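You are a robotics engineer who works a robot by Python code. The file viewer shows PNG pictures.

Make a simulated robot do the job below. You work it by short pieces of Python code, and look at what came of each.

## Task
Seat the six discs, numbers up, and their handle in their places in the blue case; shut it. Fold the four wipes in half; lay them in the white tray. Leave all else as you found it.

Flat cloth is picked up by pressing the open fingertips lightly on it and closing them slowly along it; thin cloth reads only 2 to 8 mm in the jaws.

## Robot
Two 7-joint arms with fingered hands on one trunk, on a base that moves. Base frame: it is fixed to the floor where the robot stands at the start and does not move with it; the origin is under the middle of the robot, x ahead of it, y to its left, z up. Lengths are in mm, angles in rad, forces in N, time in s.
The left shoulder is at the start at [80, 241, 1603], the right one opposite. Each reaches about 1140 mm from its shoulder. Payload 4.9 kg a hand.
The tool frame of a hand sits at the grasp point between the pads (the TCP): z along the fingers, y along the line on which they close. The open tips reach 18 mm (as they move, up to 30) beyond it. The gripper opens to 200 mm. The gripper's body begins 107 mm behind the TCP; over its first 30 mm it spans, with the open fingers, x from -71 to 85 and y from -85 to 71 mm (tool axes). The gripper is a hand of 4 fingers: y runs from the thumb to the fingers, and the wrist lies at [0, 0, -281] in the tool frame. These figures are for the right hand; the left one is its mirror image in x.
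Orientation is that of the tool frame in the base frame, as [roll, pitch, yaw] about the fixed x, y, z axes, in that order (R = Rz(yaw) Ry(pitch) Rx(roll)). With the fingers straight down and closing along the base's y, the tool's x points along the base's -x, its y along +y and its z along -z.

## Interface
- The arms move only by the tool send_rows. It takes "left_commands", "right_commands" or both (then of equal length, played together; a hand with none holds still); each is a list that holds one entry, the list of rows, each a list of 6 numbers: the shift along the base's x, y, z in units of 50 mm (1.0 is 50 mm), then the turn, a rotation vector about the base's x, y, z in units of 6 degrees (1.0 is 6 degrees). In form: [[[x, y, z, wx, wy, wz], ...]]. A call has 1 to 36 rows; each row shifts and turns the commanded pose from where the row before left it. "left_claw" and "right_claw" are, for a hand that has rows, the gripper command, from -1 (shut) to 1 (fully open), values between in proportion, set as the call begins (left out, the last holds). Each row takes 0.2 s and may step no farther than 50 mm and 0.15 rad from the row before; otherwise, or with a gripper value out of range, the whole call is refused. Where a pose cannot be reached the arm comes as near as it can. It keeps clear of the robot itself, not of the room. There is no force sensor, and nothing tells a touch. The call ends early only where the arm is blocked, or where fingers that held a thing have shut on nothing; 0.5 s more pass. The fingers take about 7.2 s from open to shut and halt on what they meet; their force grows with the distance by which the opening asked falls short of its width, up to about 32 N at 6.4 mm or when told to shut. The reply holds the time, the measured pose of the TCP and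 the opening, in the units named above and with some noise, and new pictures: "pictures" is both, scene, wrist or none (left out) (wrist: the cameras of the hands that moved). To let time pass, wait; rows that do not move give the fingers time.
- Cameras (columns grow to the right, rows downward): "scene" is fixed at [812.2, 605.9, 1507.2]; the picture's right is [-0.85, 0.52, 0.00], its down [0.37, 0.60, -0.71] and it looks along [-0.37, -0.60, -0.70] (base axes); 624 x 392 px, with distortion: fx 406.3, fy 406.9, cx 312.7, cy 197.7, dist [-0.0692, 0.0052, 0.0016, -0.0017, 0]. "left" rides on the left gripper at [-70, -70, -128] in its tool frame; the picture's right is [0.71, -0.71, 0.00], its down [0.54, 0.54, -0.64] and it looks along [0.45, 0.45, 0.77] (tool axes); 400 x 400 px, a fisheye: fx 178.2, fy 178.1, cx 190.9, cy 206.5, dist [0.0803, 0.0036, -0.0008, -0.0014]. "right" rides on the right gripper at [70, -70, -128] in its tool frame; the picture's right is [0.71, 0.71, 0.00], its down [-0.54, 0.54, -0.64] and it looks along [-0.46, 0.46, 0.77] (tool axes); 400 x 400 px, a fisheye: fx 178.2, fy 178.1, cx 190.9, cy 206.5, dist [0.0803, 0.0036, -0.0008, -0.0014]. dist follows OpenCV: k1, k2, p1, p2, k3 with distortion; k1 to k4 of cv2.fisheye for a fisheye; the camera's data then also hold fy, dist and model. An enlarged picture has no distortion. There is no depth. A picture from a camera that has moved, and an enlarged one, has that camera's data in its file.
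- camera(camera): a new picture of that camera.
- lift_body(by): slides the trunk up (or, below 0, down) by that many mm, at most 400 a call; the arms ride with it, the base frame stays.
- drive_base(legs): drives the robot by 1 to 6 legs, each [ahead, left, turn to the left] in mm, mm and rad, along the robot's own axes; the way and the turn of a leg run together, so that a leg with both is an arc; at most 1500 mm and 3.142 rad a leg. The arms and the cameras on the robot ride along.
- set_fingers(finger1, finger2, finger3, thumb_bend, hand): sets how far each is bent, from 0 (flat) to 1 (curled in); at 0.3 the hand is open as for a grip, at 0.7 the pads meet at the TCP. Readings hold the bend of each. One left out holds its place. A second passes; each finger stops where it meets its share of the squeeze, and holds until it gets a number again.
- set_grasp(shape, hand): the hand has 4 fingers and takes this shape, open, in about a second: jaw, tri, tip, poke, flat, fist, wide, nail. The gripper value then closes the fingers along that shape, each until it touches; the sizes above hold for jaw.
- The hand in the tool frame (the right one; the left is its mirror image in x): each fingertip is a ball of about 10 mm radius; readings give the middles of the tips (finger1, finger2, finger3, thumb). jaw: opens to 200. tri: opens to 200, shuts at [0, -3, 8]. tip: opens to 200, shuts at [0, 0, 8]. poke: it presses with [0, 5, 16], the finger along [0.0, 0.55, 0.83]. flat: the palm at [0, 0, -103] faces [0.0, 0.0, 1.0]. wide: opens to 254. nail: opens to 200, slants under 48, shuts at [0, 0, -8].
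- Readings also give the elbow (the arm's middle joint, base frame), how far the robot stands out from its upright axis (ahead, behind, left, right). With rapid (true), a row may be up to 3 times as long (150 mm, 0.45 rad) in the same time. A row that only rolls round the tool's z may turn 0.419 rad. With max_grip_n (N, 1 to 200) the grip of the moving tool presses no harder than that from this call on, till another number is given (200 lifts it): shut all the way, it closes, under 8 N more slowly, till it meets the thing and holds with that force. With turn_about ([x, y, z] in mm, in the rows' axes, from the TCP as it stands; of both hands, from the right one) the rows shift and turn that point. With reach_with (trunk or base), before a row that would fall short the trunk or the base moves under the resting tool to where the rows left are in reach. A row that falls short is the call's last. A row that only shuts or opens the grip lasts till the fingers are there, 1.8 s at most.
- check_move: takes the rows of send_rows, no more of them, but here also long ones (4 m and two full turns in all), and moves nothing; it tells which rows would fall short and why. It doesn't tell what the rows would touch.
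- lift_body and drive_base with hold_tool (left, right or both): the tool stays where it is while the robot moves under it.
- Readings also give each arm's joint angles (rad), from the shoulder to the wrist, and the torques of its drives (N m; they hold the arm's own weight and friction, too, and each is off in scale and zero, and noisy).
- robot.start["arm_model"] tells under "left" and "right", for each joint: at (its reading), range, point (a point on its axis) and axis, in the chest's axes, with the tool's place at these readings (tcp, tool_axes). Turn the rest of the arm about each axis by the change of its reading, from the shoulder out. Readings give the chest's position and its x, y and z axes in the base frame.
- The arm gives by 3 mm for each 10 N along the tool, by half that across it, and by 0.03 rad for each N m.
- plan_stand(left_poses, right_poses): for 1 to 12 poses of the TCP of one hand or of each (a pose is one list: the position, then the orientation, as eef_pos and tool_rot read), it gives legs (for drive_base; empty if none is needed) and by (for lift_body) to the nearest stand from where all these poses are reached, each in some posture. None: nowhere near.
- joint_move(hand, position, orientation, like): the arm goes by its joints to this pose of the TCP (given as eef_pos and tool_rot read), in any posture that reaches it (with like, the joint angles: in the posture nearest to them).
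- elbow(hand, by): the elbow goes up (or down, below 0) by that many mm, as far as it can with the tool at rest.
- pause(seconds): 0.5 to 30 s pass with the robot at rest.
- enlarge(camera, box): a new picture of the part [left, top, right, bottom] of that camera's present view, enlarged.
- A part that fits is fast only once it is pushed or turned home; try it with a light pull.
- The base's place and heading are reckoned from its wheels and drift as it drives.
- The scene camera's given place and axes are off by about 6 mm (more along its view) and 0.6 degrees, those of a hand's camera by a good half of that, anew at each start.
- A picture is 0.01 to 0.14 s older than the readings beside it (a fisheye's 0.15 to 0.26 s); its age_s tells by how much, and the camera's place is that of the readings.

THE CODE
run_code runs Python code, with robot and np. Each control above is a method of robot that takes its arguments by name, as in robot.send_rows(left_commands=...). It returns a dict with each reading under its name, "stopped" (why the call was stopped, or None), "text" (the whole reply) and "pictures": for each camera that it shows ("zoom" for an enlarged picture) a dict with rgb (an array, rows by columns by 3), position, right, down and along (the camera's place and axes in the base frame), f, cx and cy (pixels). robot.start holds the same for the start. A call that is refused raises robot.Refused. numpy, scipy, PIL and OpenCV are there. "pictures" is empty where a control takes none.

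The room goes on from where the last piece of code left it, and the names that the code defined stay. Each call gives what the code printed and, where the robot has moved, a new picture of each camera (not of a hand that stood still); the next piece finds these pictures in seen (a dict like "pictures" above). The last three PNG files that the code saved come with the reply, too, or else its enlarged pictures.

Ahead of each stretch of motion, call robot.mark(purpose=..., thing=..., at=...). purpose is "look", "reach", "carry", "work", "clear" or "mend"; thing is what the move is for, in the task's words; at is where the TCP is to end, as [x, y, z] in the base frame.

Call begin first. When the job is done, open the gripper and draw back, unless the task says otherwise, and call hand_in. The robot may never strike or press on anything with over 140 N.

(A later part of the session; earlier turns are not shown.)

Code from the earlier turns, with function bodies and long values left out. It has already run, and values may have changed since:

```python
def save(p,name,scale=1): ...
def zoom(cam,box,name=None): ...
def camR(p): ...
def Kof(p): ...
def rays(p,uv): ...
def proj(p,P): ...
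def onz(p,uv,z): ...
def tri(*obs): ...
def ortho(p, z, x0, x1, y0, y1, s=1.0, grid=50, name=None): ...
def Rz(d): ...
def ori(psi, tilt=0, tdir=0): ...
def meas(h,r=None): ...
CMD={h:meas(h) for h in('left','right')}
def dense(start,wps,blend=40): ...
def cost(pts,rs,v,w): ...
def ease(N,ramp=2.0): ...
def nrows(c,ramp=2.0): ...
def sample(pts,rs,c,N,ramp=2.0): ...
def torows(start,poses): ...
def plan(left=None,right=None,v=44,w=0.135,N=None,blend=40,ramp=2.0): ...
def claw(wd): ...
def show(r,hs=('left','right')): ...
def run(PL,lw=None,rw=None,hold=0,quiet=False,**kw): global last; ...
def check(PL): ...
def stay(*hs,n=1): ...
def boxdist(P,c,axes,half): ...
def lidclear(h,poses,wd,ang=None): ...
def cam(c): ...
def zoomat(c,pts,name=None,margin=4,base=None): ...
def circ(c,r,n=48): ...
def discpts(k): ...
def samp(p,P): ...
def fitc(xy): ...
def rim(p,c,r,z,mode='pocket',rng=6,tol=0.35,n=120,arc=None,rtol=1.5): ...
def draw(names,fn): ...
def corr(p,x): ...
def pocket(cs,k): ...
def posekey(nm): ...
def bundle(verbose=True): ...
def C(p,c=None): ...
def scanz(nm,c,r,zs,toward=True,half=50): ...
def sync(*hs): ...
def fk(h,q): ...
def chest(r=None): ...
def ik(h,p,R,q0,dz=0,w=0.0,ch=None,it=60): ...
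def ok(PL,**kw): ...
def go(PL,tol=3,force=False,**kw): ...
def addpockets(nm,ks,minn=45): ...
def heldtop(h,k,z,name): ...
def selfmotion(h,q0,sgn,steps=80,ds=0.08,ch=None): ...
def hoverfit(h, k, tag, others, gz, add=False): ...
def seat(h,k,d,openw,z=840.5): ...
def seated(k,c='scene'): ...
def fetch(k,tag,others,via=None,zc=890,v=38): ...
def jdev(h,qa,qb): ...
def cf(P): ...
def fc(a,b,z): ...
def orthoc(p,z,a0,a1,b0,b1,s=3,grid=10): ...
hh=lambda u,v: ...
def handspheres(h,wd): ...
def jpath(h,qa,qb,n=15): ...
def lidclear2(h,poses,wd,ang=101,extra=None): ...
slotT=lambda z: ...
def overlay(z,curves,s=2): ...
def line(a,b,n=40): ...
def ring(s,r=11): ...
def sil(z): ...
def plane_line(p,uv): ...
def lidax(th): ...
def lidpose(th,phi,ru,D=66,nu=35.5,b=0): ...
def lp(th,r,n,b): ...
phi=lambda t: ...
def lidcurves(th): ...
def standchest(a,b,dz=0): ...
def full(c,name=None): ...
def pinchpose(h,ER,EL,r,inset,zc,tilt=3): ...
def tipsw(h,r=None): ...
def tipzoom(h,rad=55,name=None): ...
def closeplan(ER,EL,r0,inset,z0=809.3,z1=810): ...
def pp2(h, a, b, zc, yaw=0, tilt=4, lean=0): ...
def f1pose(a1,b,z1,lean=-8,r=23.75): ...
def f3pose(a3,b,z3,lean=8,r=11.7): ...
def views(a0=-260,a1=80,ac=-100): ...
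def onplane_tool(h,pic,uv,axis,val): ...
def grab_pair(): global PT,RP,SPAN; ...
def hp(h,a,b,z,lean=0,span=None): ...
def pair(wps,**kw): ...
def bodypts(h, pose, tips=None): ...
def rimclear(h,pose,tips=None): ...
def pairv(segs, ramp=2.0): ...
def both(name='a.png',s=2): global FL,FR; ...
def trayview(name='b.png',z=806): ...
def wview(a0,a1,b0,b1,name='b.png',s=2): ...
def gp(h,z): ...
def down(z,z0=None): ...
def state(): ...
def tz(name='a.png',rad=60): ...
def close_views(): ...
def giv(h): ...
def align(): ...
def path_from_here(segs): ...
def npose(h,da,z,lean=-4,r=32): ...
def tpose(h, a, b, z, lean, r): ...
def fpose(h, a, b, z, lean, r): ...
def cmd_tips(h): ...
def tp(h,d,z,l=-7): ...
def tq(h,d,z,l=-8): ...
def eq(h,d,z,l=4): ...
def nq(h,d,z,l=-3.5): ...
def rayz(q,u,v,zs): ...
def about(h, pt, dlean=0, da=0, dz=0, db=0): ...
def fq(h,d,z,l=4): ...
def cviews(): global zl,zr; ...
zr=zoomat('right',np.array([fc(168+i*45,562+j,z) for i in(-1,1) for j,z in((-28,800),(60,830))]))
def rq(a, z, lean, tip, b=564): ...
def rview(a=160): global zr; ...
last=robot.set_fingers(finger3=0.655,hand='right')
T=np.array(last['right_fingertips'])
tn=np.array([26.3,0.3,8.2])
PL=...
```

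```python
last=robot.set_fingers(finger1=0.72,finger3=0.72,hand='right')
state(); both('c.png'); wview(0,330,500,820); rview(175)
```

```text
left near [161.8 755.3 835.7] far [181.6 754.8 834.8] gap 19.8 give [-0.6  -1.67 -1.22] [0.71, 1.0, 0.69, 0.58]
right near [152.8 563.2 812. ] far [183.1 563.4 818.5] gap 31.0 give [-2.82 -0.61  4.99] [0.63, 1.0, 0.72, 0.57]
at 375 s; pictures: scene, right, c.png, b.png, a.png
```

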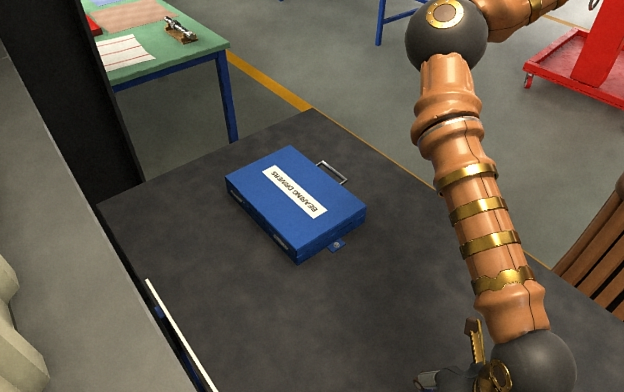

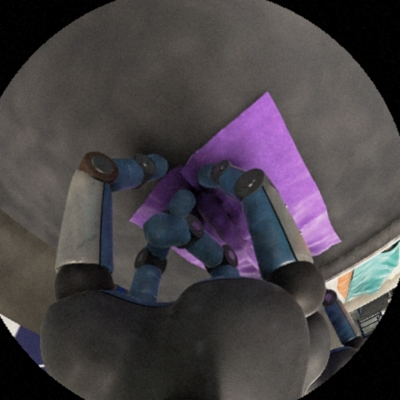

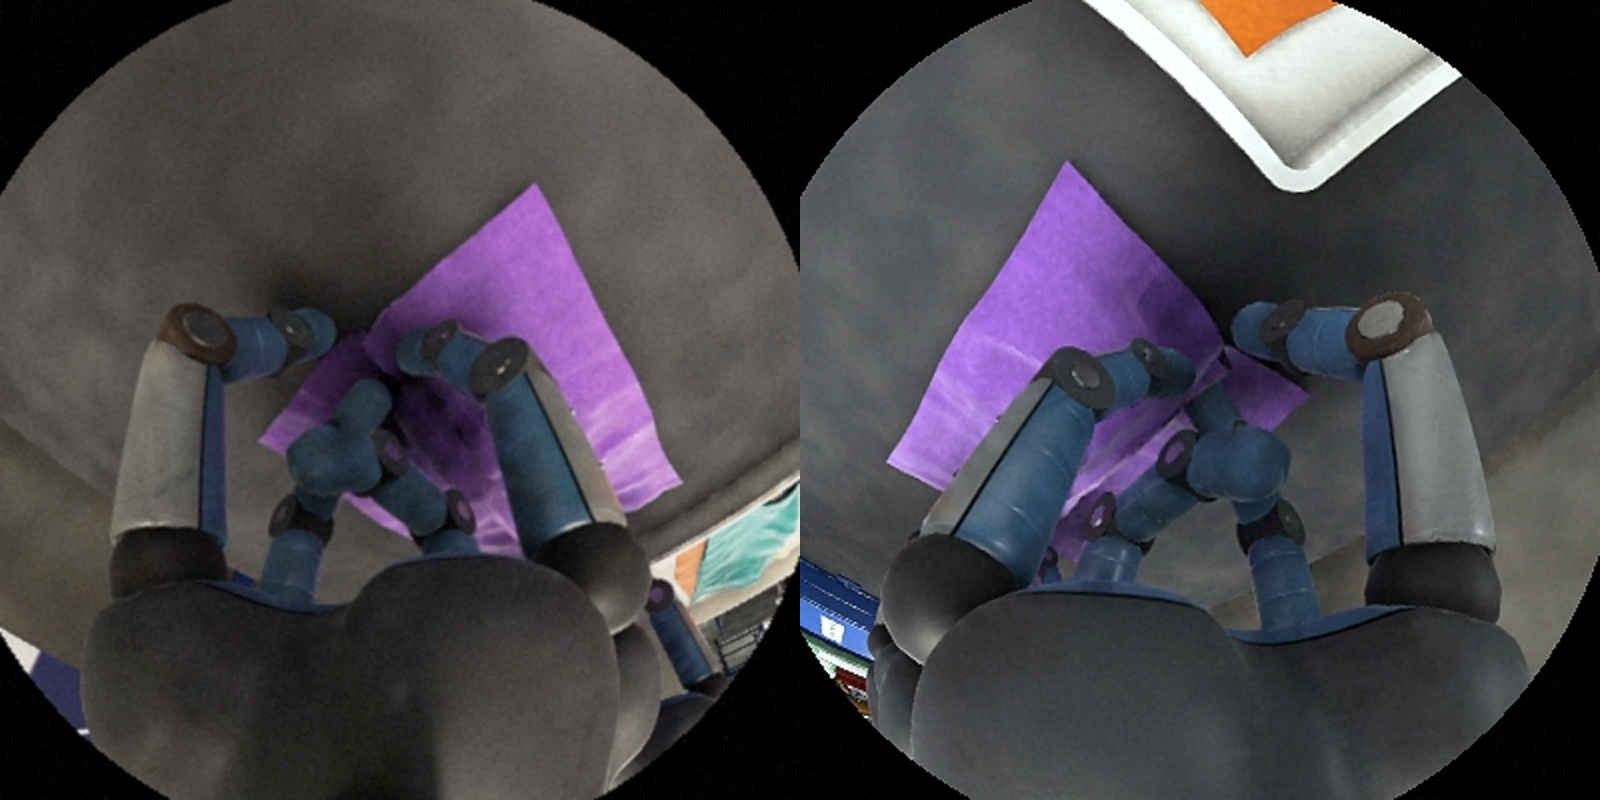

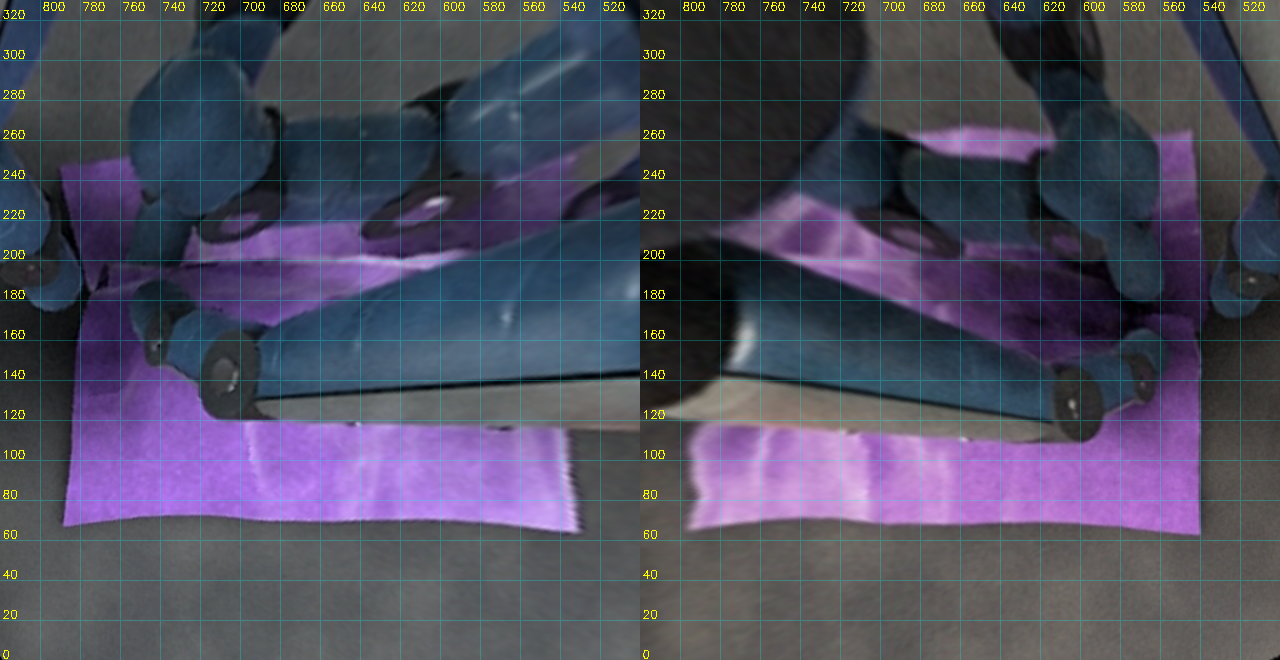

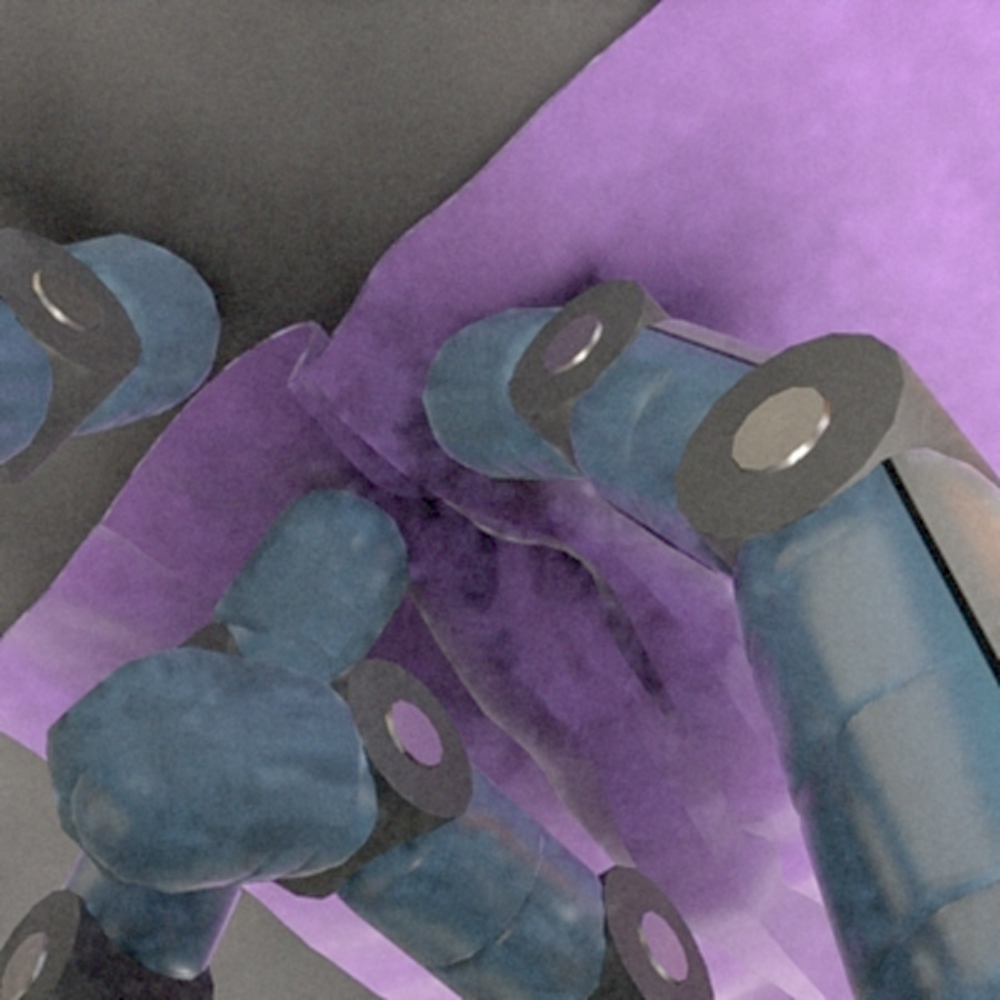

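```python
print(last['right_fingertips'])
last=robot.set_fingers(finger1=0.645,finger3=0.66,hand='right')
print(last['right_fingertips'])
state(); both('c.png'); wview(0,330,500,820); rview(175)
```

```text
[[24.0, -0.1, 12.5], [-0.6, -26.8, -56.5], [-6.2, -0.5, 5.5], [0.5, -41.7, 8.5]]
[[28.1, 1.1, 9.0], [-0.6, -26.8, -56.5], [-20.2, 0.1, 8.3], [0.5, -41.7, 8.5]]
left near [162.4 755.6 835.6] far [182.2 755.  834.7] gap 19.8 give [-0.   -1.37 -1.32] [0.71, 1.0, 0.69, 0.58]
right near [150.6 564.2 811.5] far [199.  563.4 812. ] gap 48.3 give [-0.92 -0.81  1.29] [0.63, 1.0, 0.66, 0.57]
at 376 s; pictures: scene, right, c.png, b.png, a.png
```

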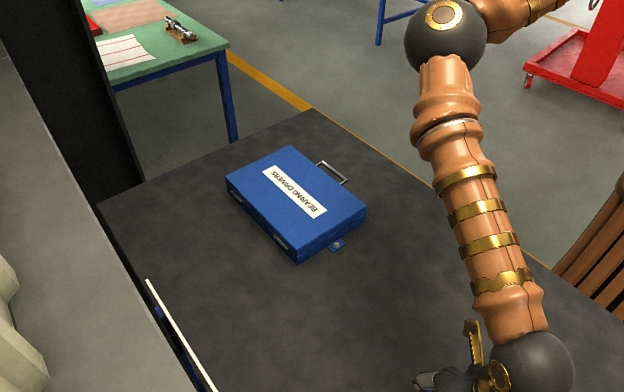

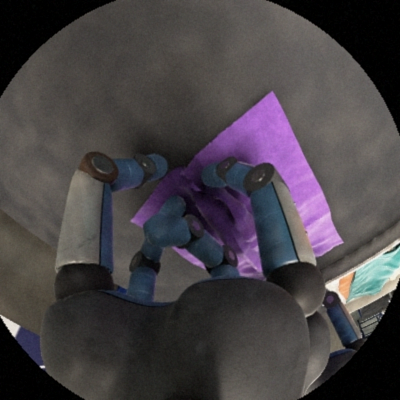

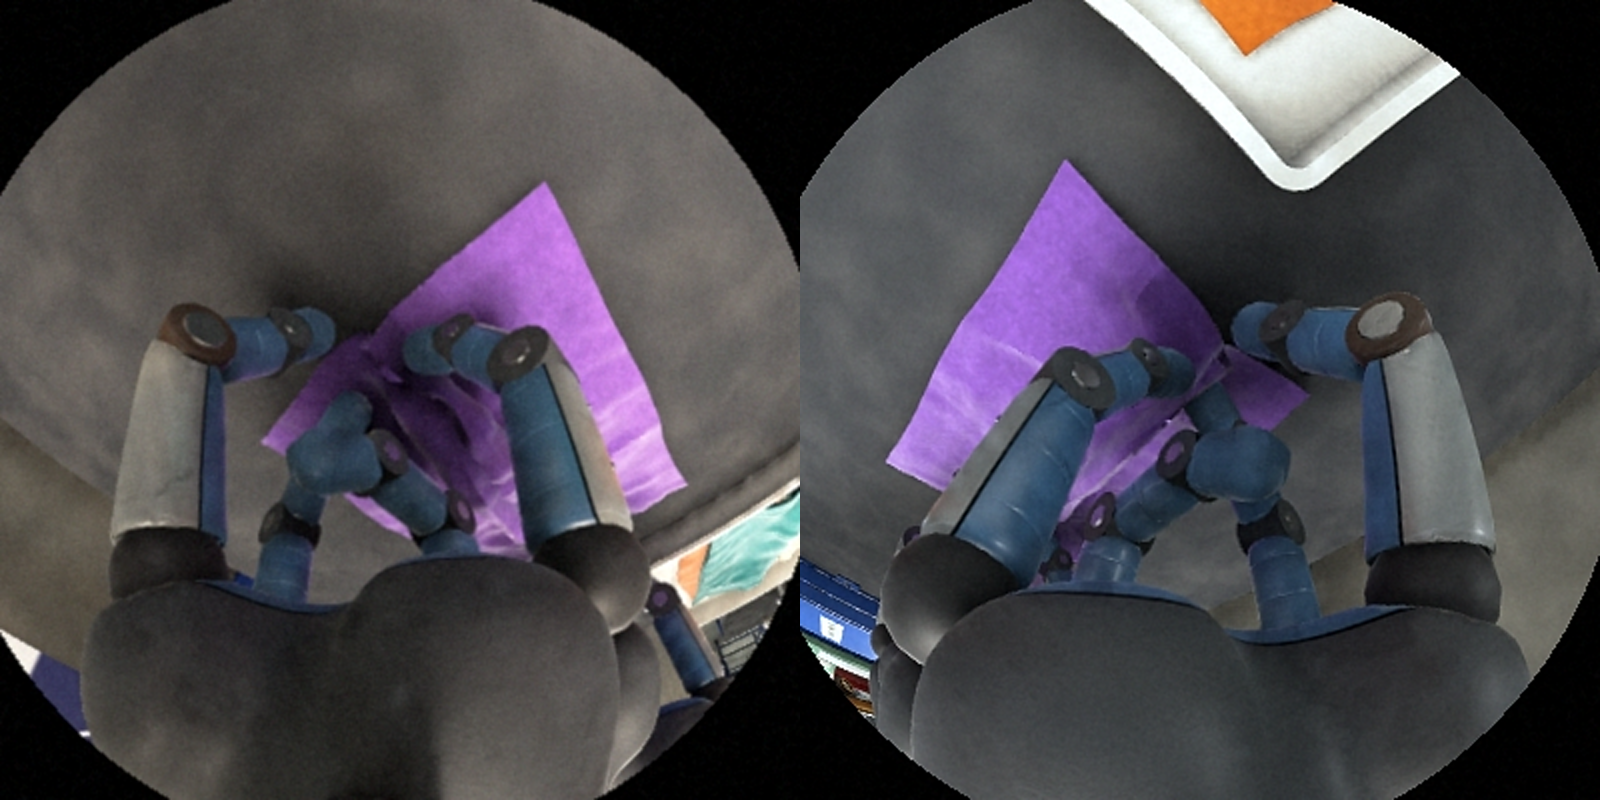

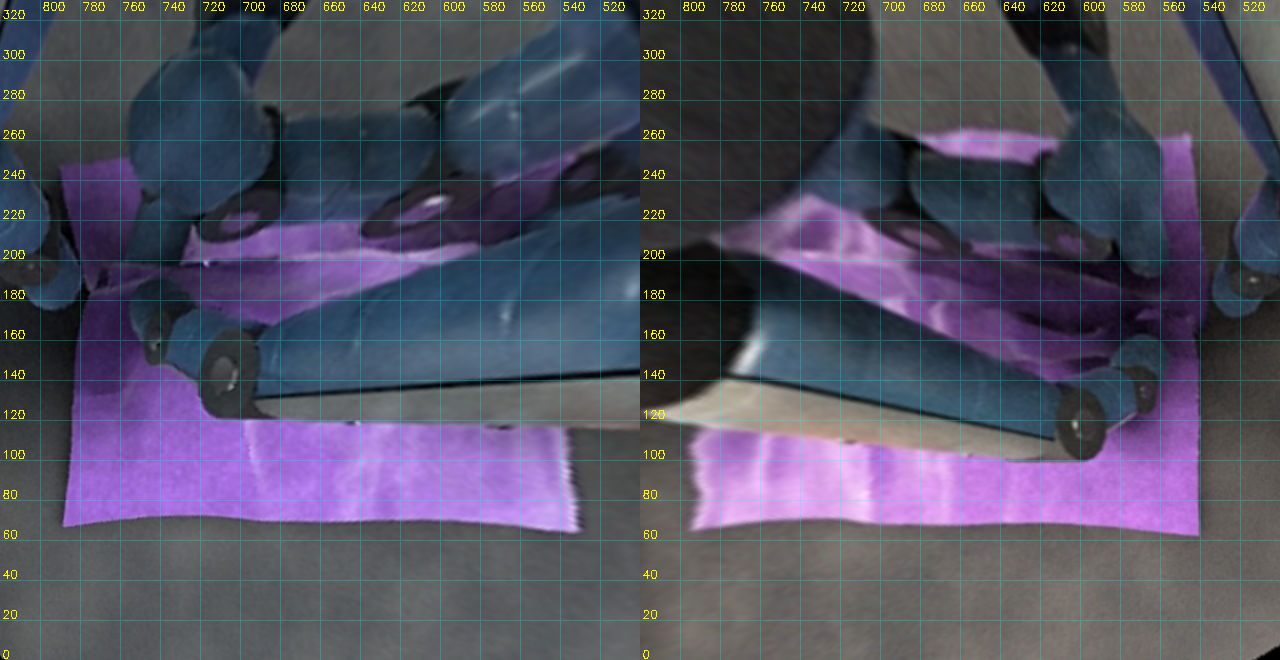

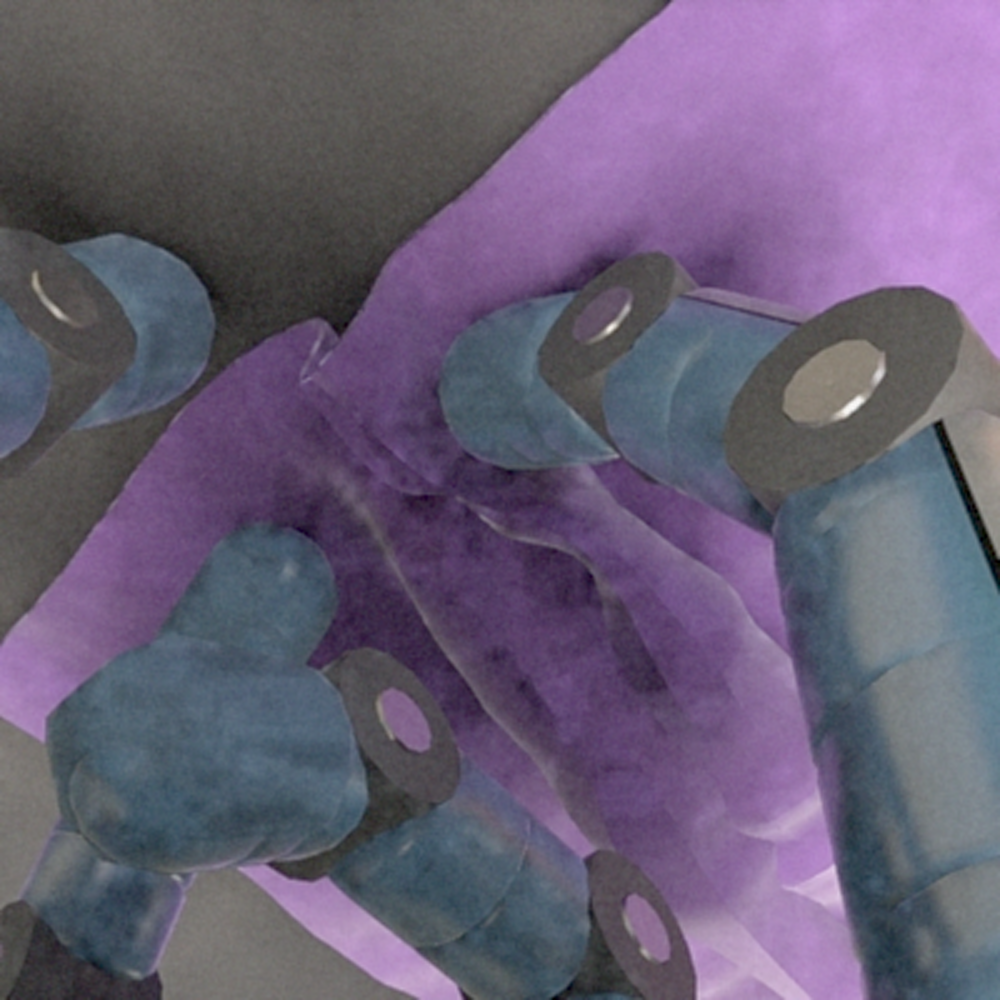

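```python
tf=np.array([-20.4,0.1,8.5])
PL={'right':[rq(a,z,l,tf) for a,z,l in((198.5,813.2,1.0),(195,813.4,1.5),(192,812.2,1.8),(191.5,810.6,1.8),(189.5,810.6,1.8),(187,810.6,1.4))]}
go(PL,tol=6,quiet=True); print(last['right_fingertips']); state(); both('c.png'); wview(0,330,500,820); rview(168)
```

```text
[[24.3, 0.4, 7.4], [-0.6, -26.8, -56.5], [-20.1, -0.5, 9.4], [0.5, -41.7, 8.5]]
left near [162.4 755.4 835.5] far [182.2 754.8 834.6] gap 19.8 give [-0.   -1.57 -1.42] [0.71, 1.0, 0.69, 0.58]
right near [141.9 562.8 814. ] far [186.2 561.9 810.8] gap 44.5 give [-0.22 -1.46  0.82] [0.64, 1.0, 0.66, 0.57]
at 378 s; pictures: scene, right, c.png, b.png, a.png
```

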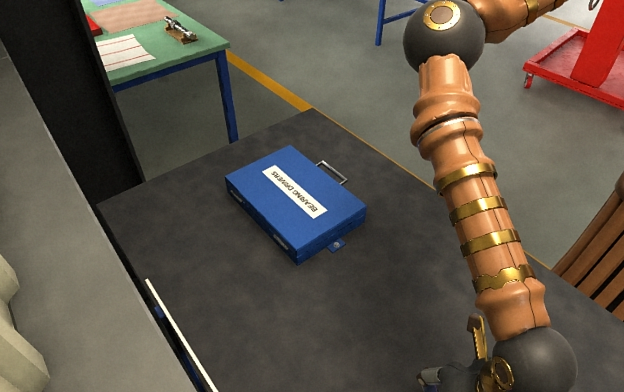

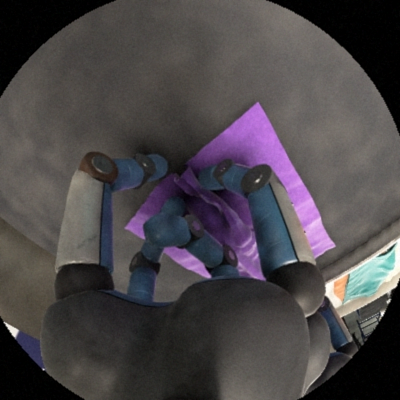

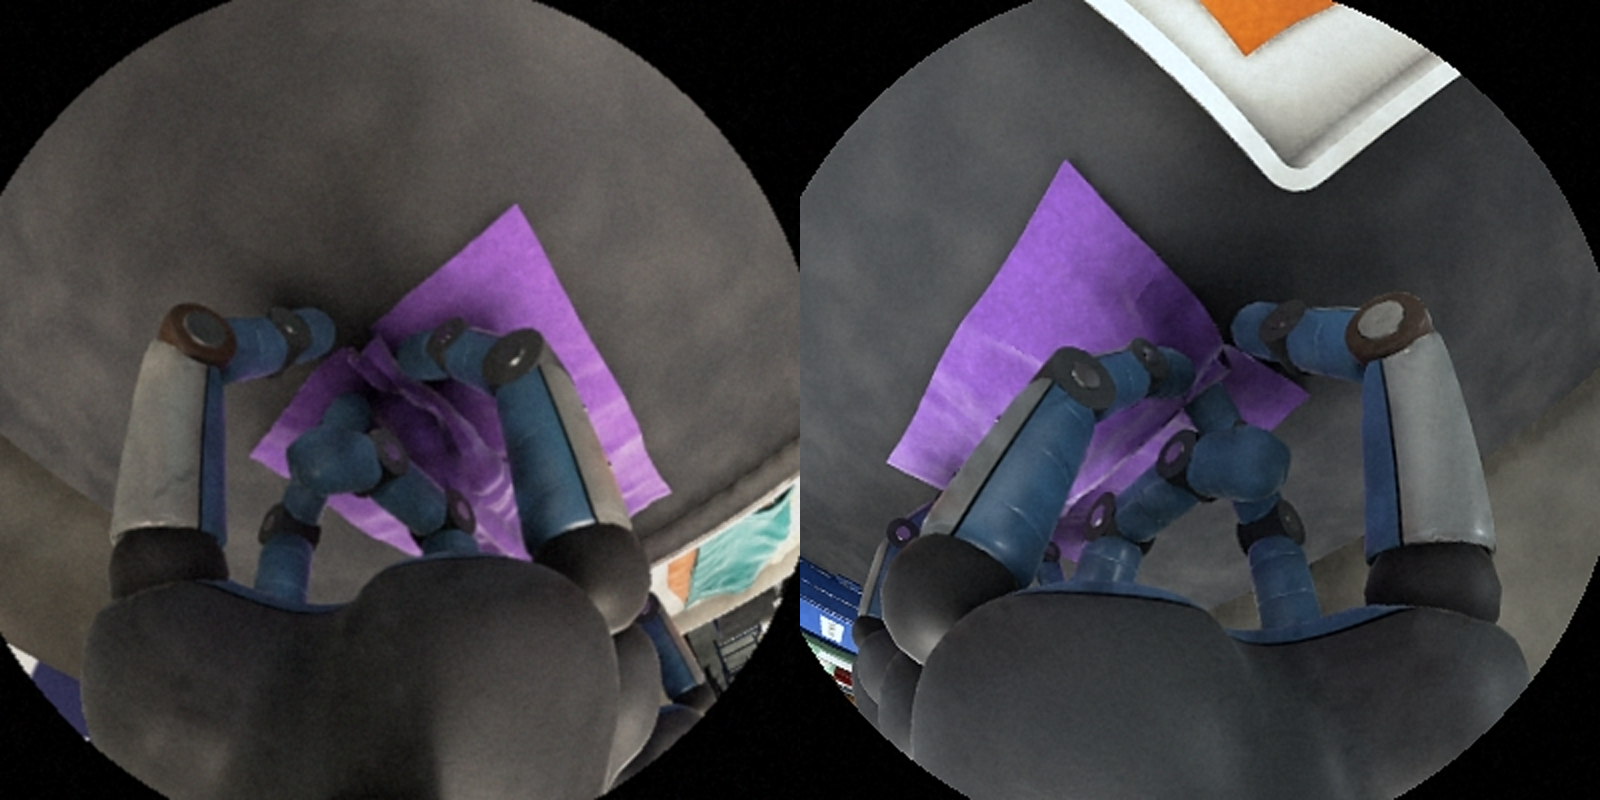

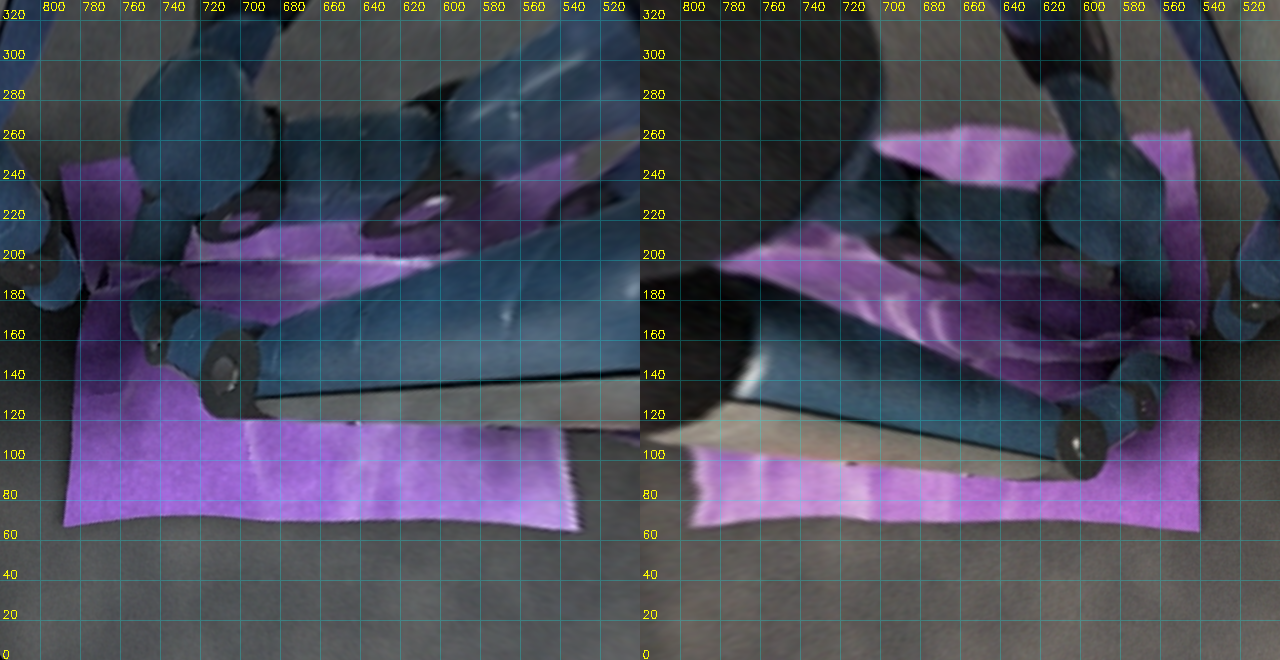

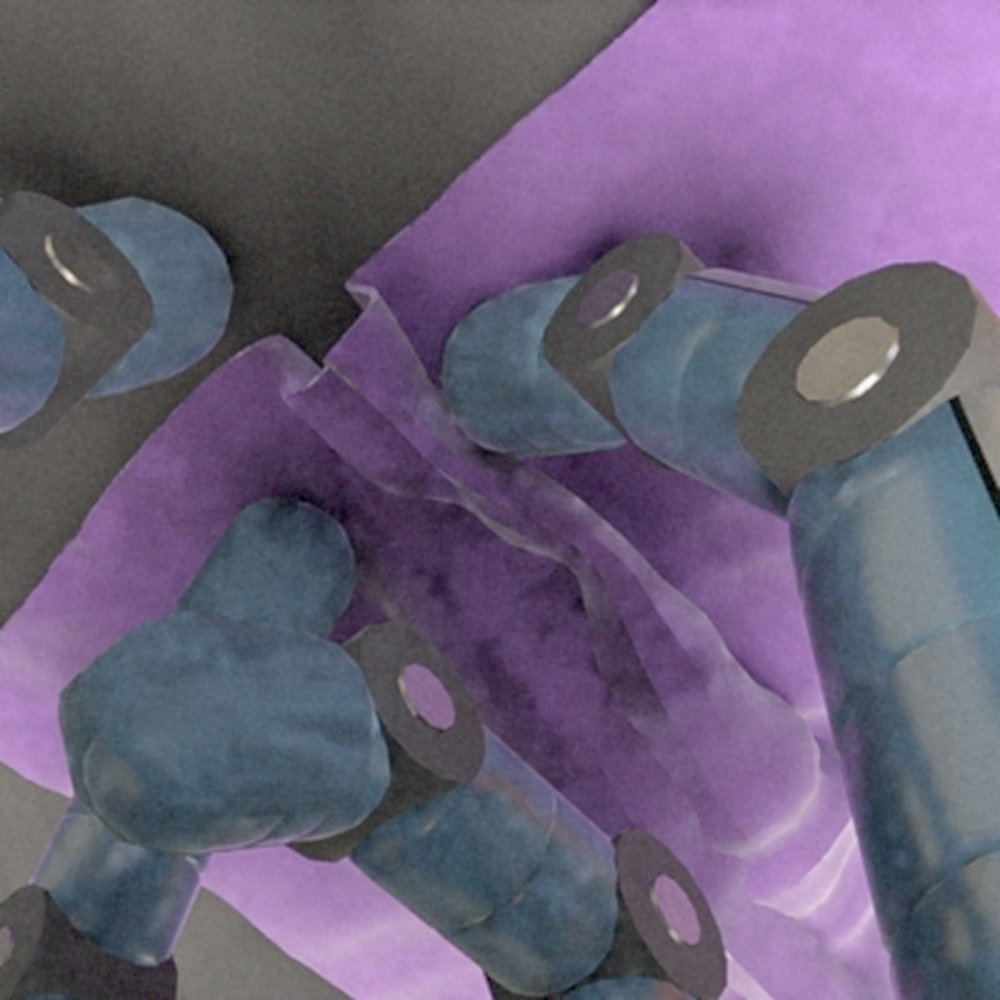

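```python
PL={'right':[rq(187,810.8,-0.2,tf),rq(187,810.9,-0.9,tf)]}
go(PL,tol=6,quiet=True); state()
T=tipsw('right')
if giv('right')<1.0 and T[0][2]>811.3:
    last=robot.set_fingers(finger1=0.72,finger3=0.72,hand='right'); state()
both('c.png'); wview(0,330,500,820); rview(168)
```

```text
left near [162.2 755.5 835.6] far [182.  754.9 834.7] gap 19.8 give [-0.2  -1.47 -1.32] [0.71, 1.0, 0.69, 0.58]
right near [140.5 563.  811.1] far [183.6 563.5 810.9] gap 43.1 give [-1.58 -0.82  0.34] [0.64, 1.0, 0.66, 0.57]
at 379 s; pictures: scene, c.png, b.png, a.png
```

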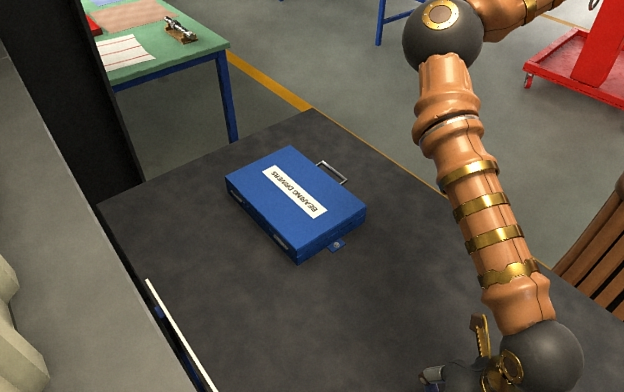

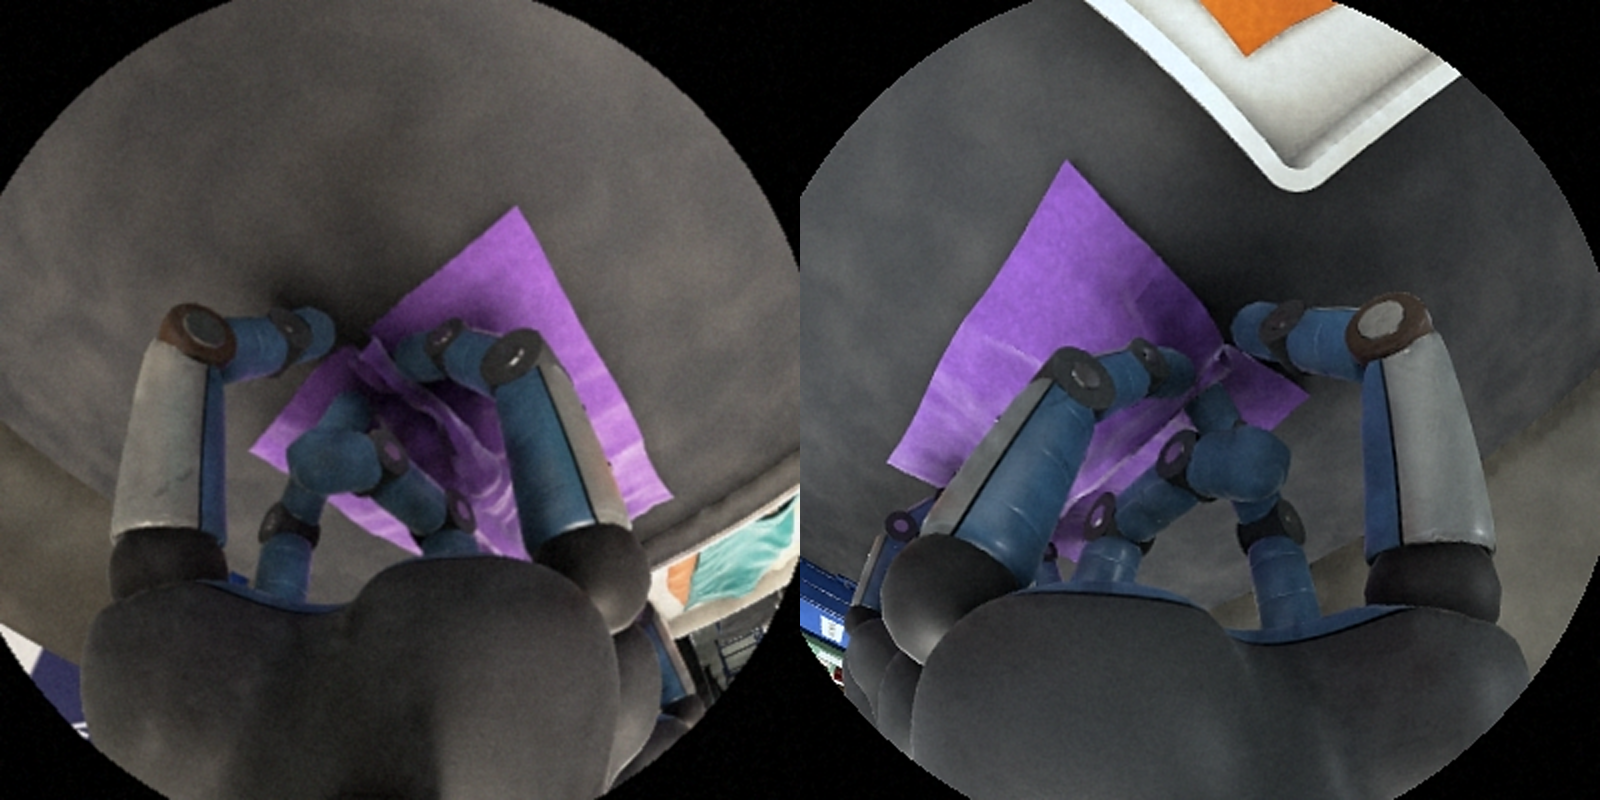

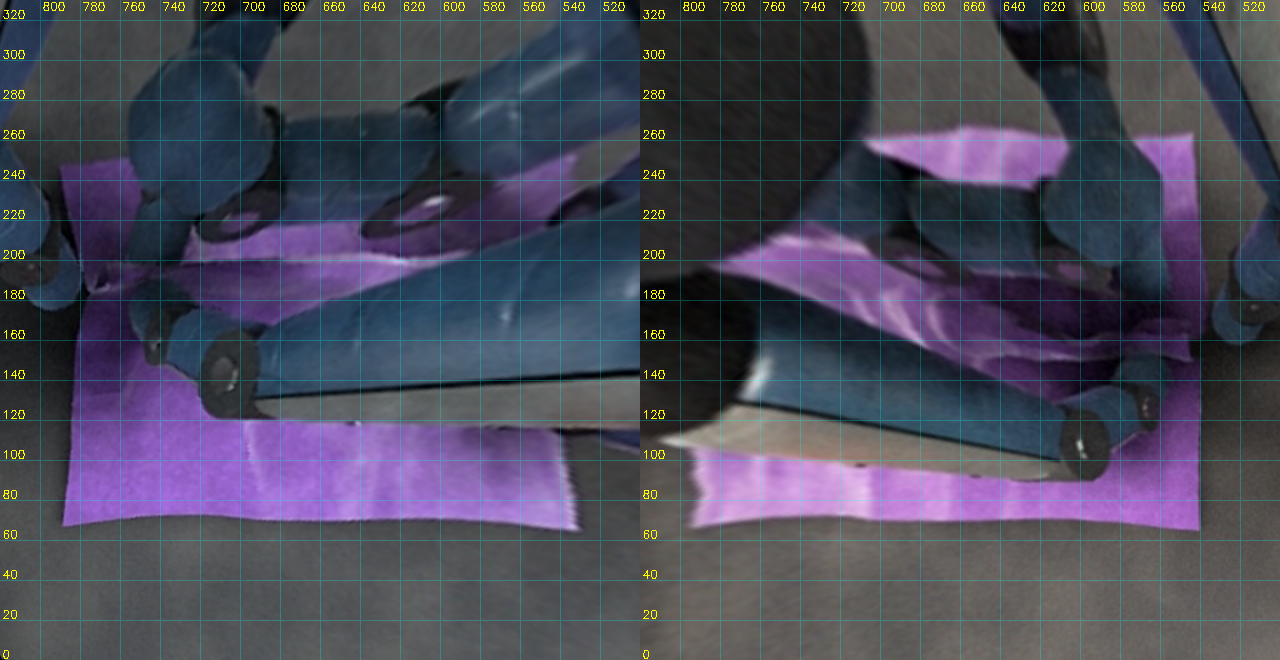

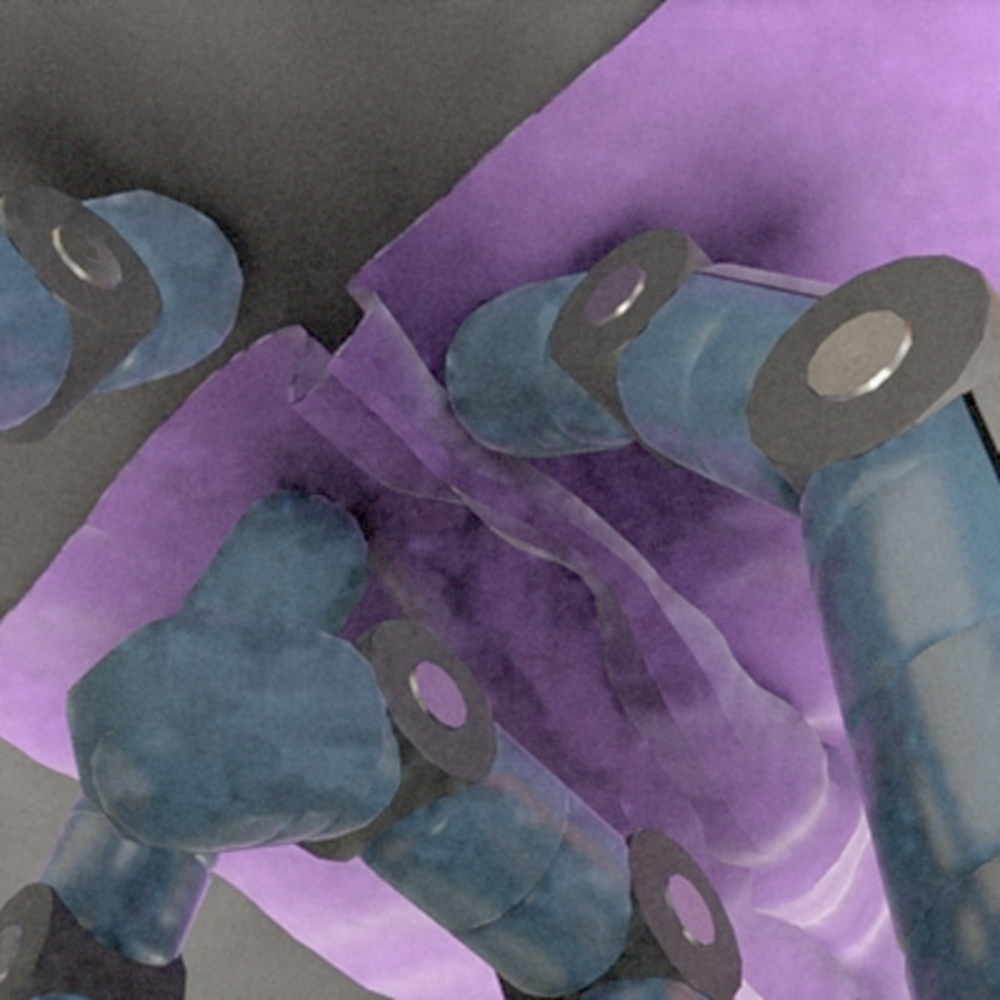

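```python
last=robot.set_fingers(finger1=0.72,finger3=0.72,hand='right'); state()
both('c.png'); wview(0,330,500,820); rview(168)
```

```text
left near [161.8 755.4 835.7] far [181.6 754.9 834.8] gap 19.8 give [-0.6  -1.57 -1.22] [0.71, 1.0, 0.69, 0.58]
right near [142.9 561.7 811.9] far [168.4 564.1 817.1] gap 26.1 give [-4.08 -0.92  3.74] [0.65, 1.0, 0.72, 0.57]
at 380 s; pictures: scene, c.png, b.png, a.png
```

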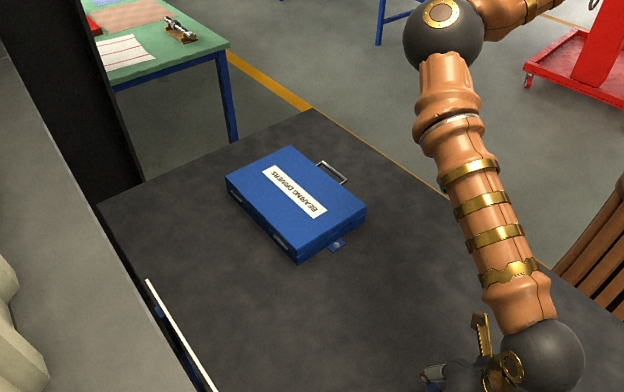

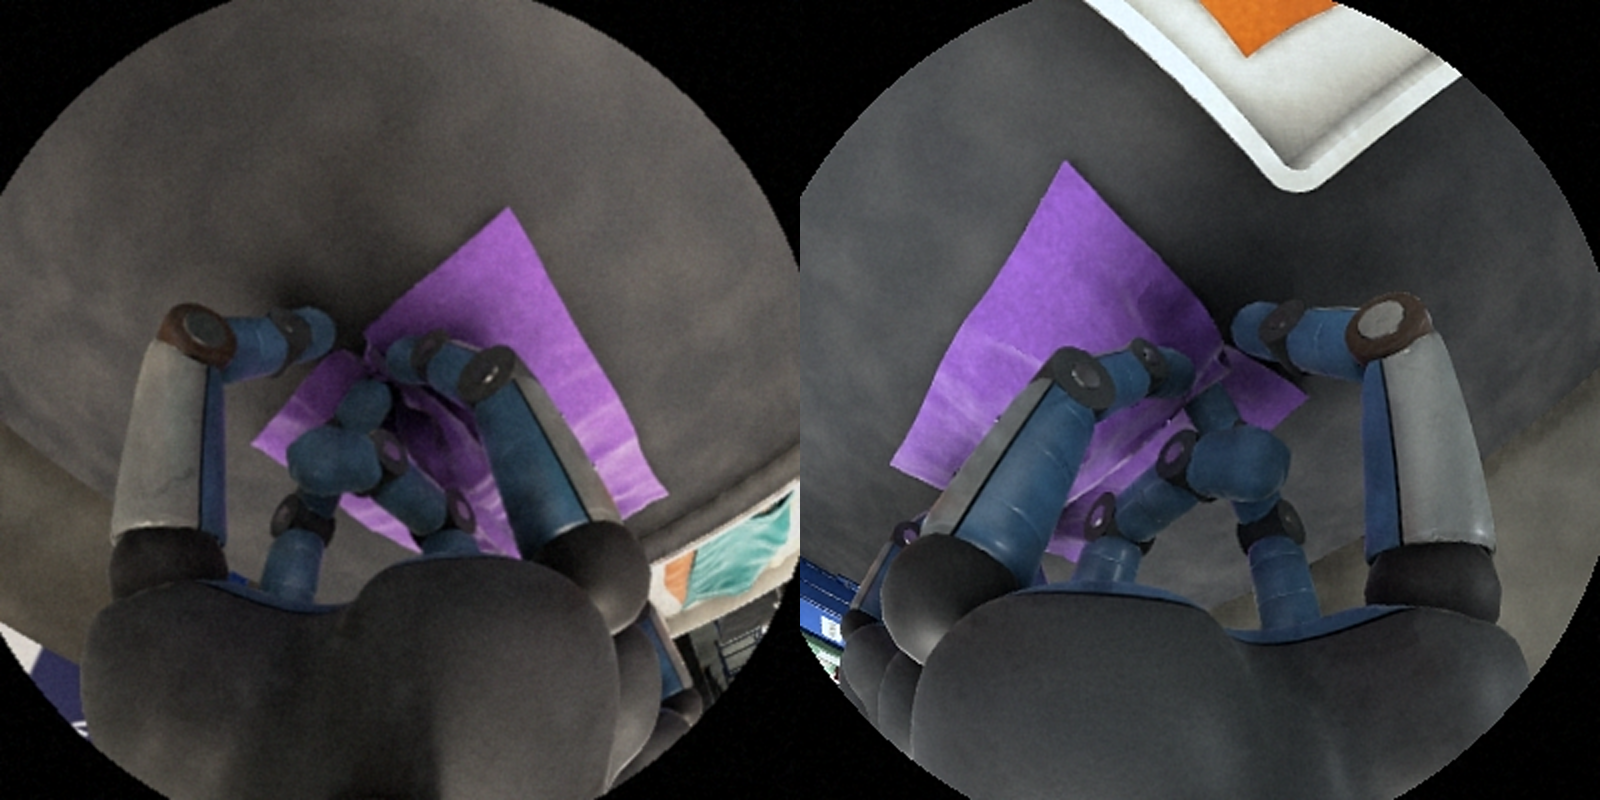

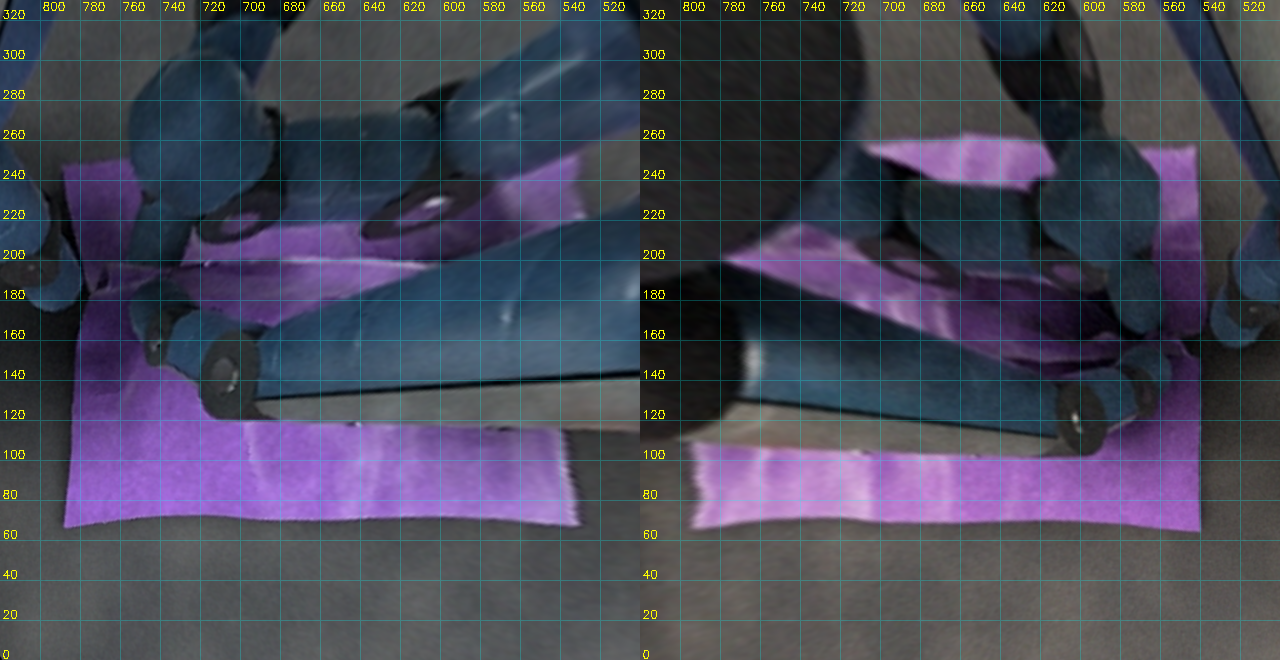

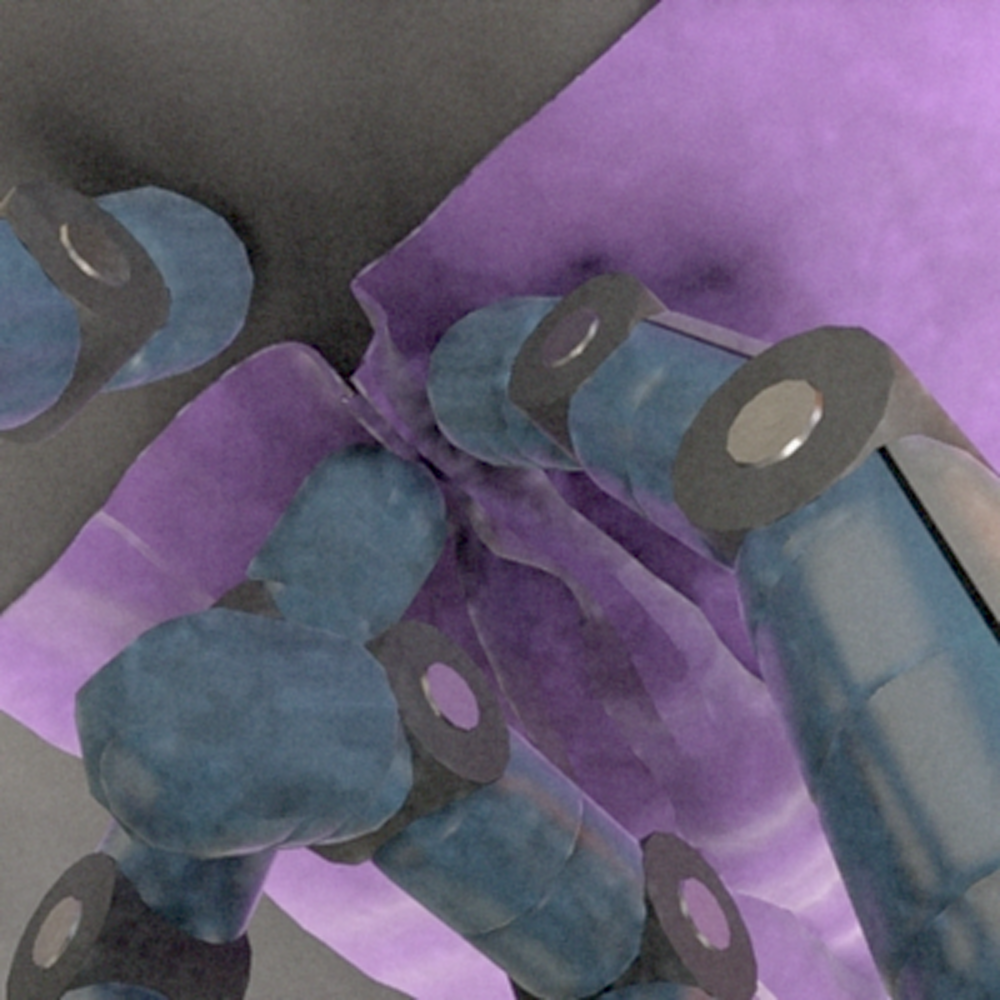

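```python
t0=np.array(last['right_fingertips'])[0]; print(last['right_fingertips'])
PL={'right':[about('right',t0,dl,da,dz) for dl,da,dz in((2,-2.5,0.3),(4,-5,0.8),(6,-7.5,1.4),(6,-8.5,1.6))]}
go(PL,tol=8,quiet=True); print(last['right_fingertips']); state()
both('c.png'); wview(0,330,500,820); rview(160)
```

```text
[[19.4, -1.5, 11.3], [-0.6, -26.8, -56.5], [-6.1, 0.5, 6.0], [0.5, -41.7, 8.5]]
[[12.9, 0.9, 9.9], [-0.6, -26.8, -56.5], [-6.9, -1.0, 5.9], [0.5, -41.7, 8.5]]
left near [162.6 755.4 835.4] far [182.4 754.9 834.5] gap 19.8 give [ 0.2  -1.47 -1.52] [0.71, 1.0, 0.69, 0.58]
right near [145.7 563.4 811.7] far [165.8 561.9 814.1] gap 20.3 give [ 0.46 -1.13  1.61] [0.68, 1.0, 0.71, 0.57]
at 381 s; pictures: scene, right, c.png, b.png, a.png
```

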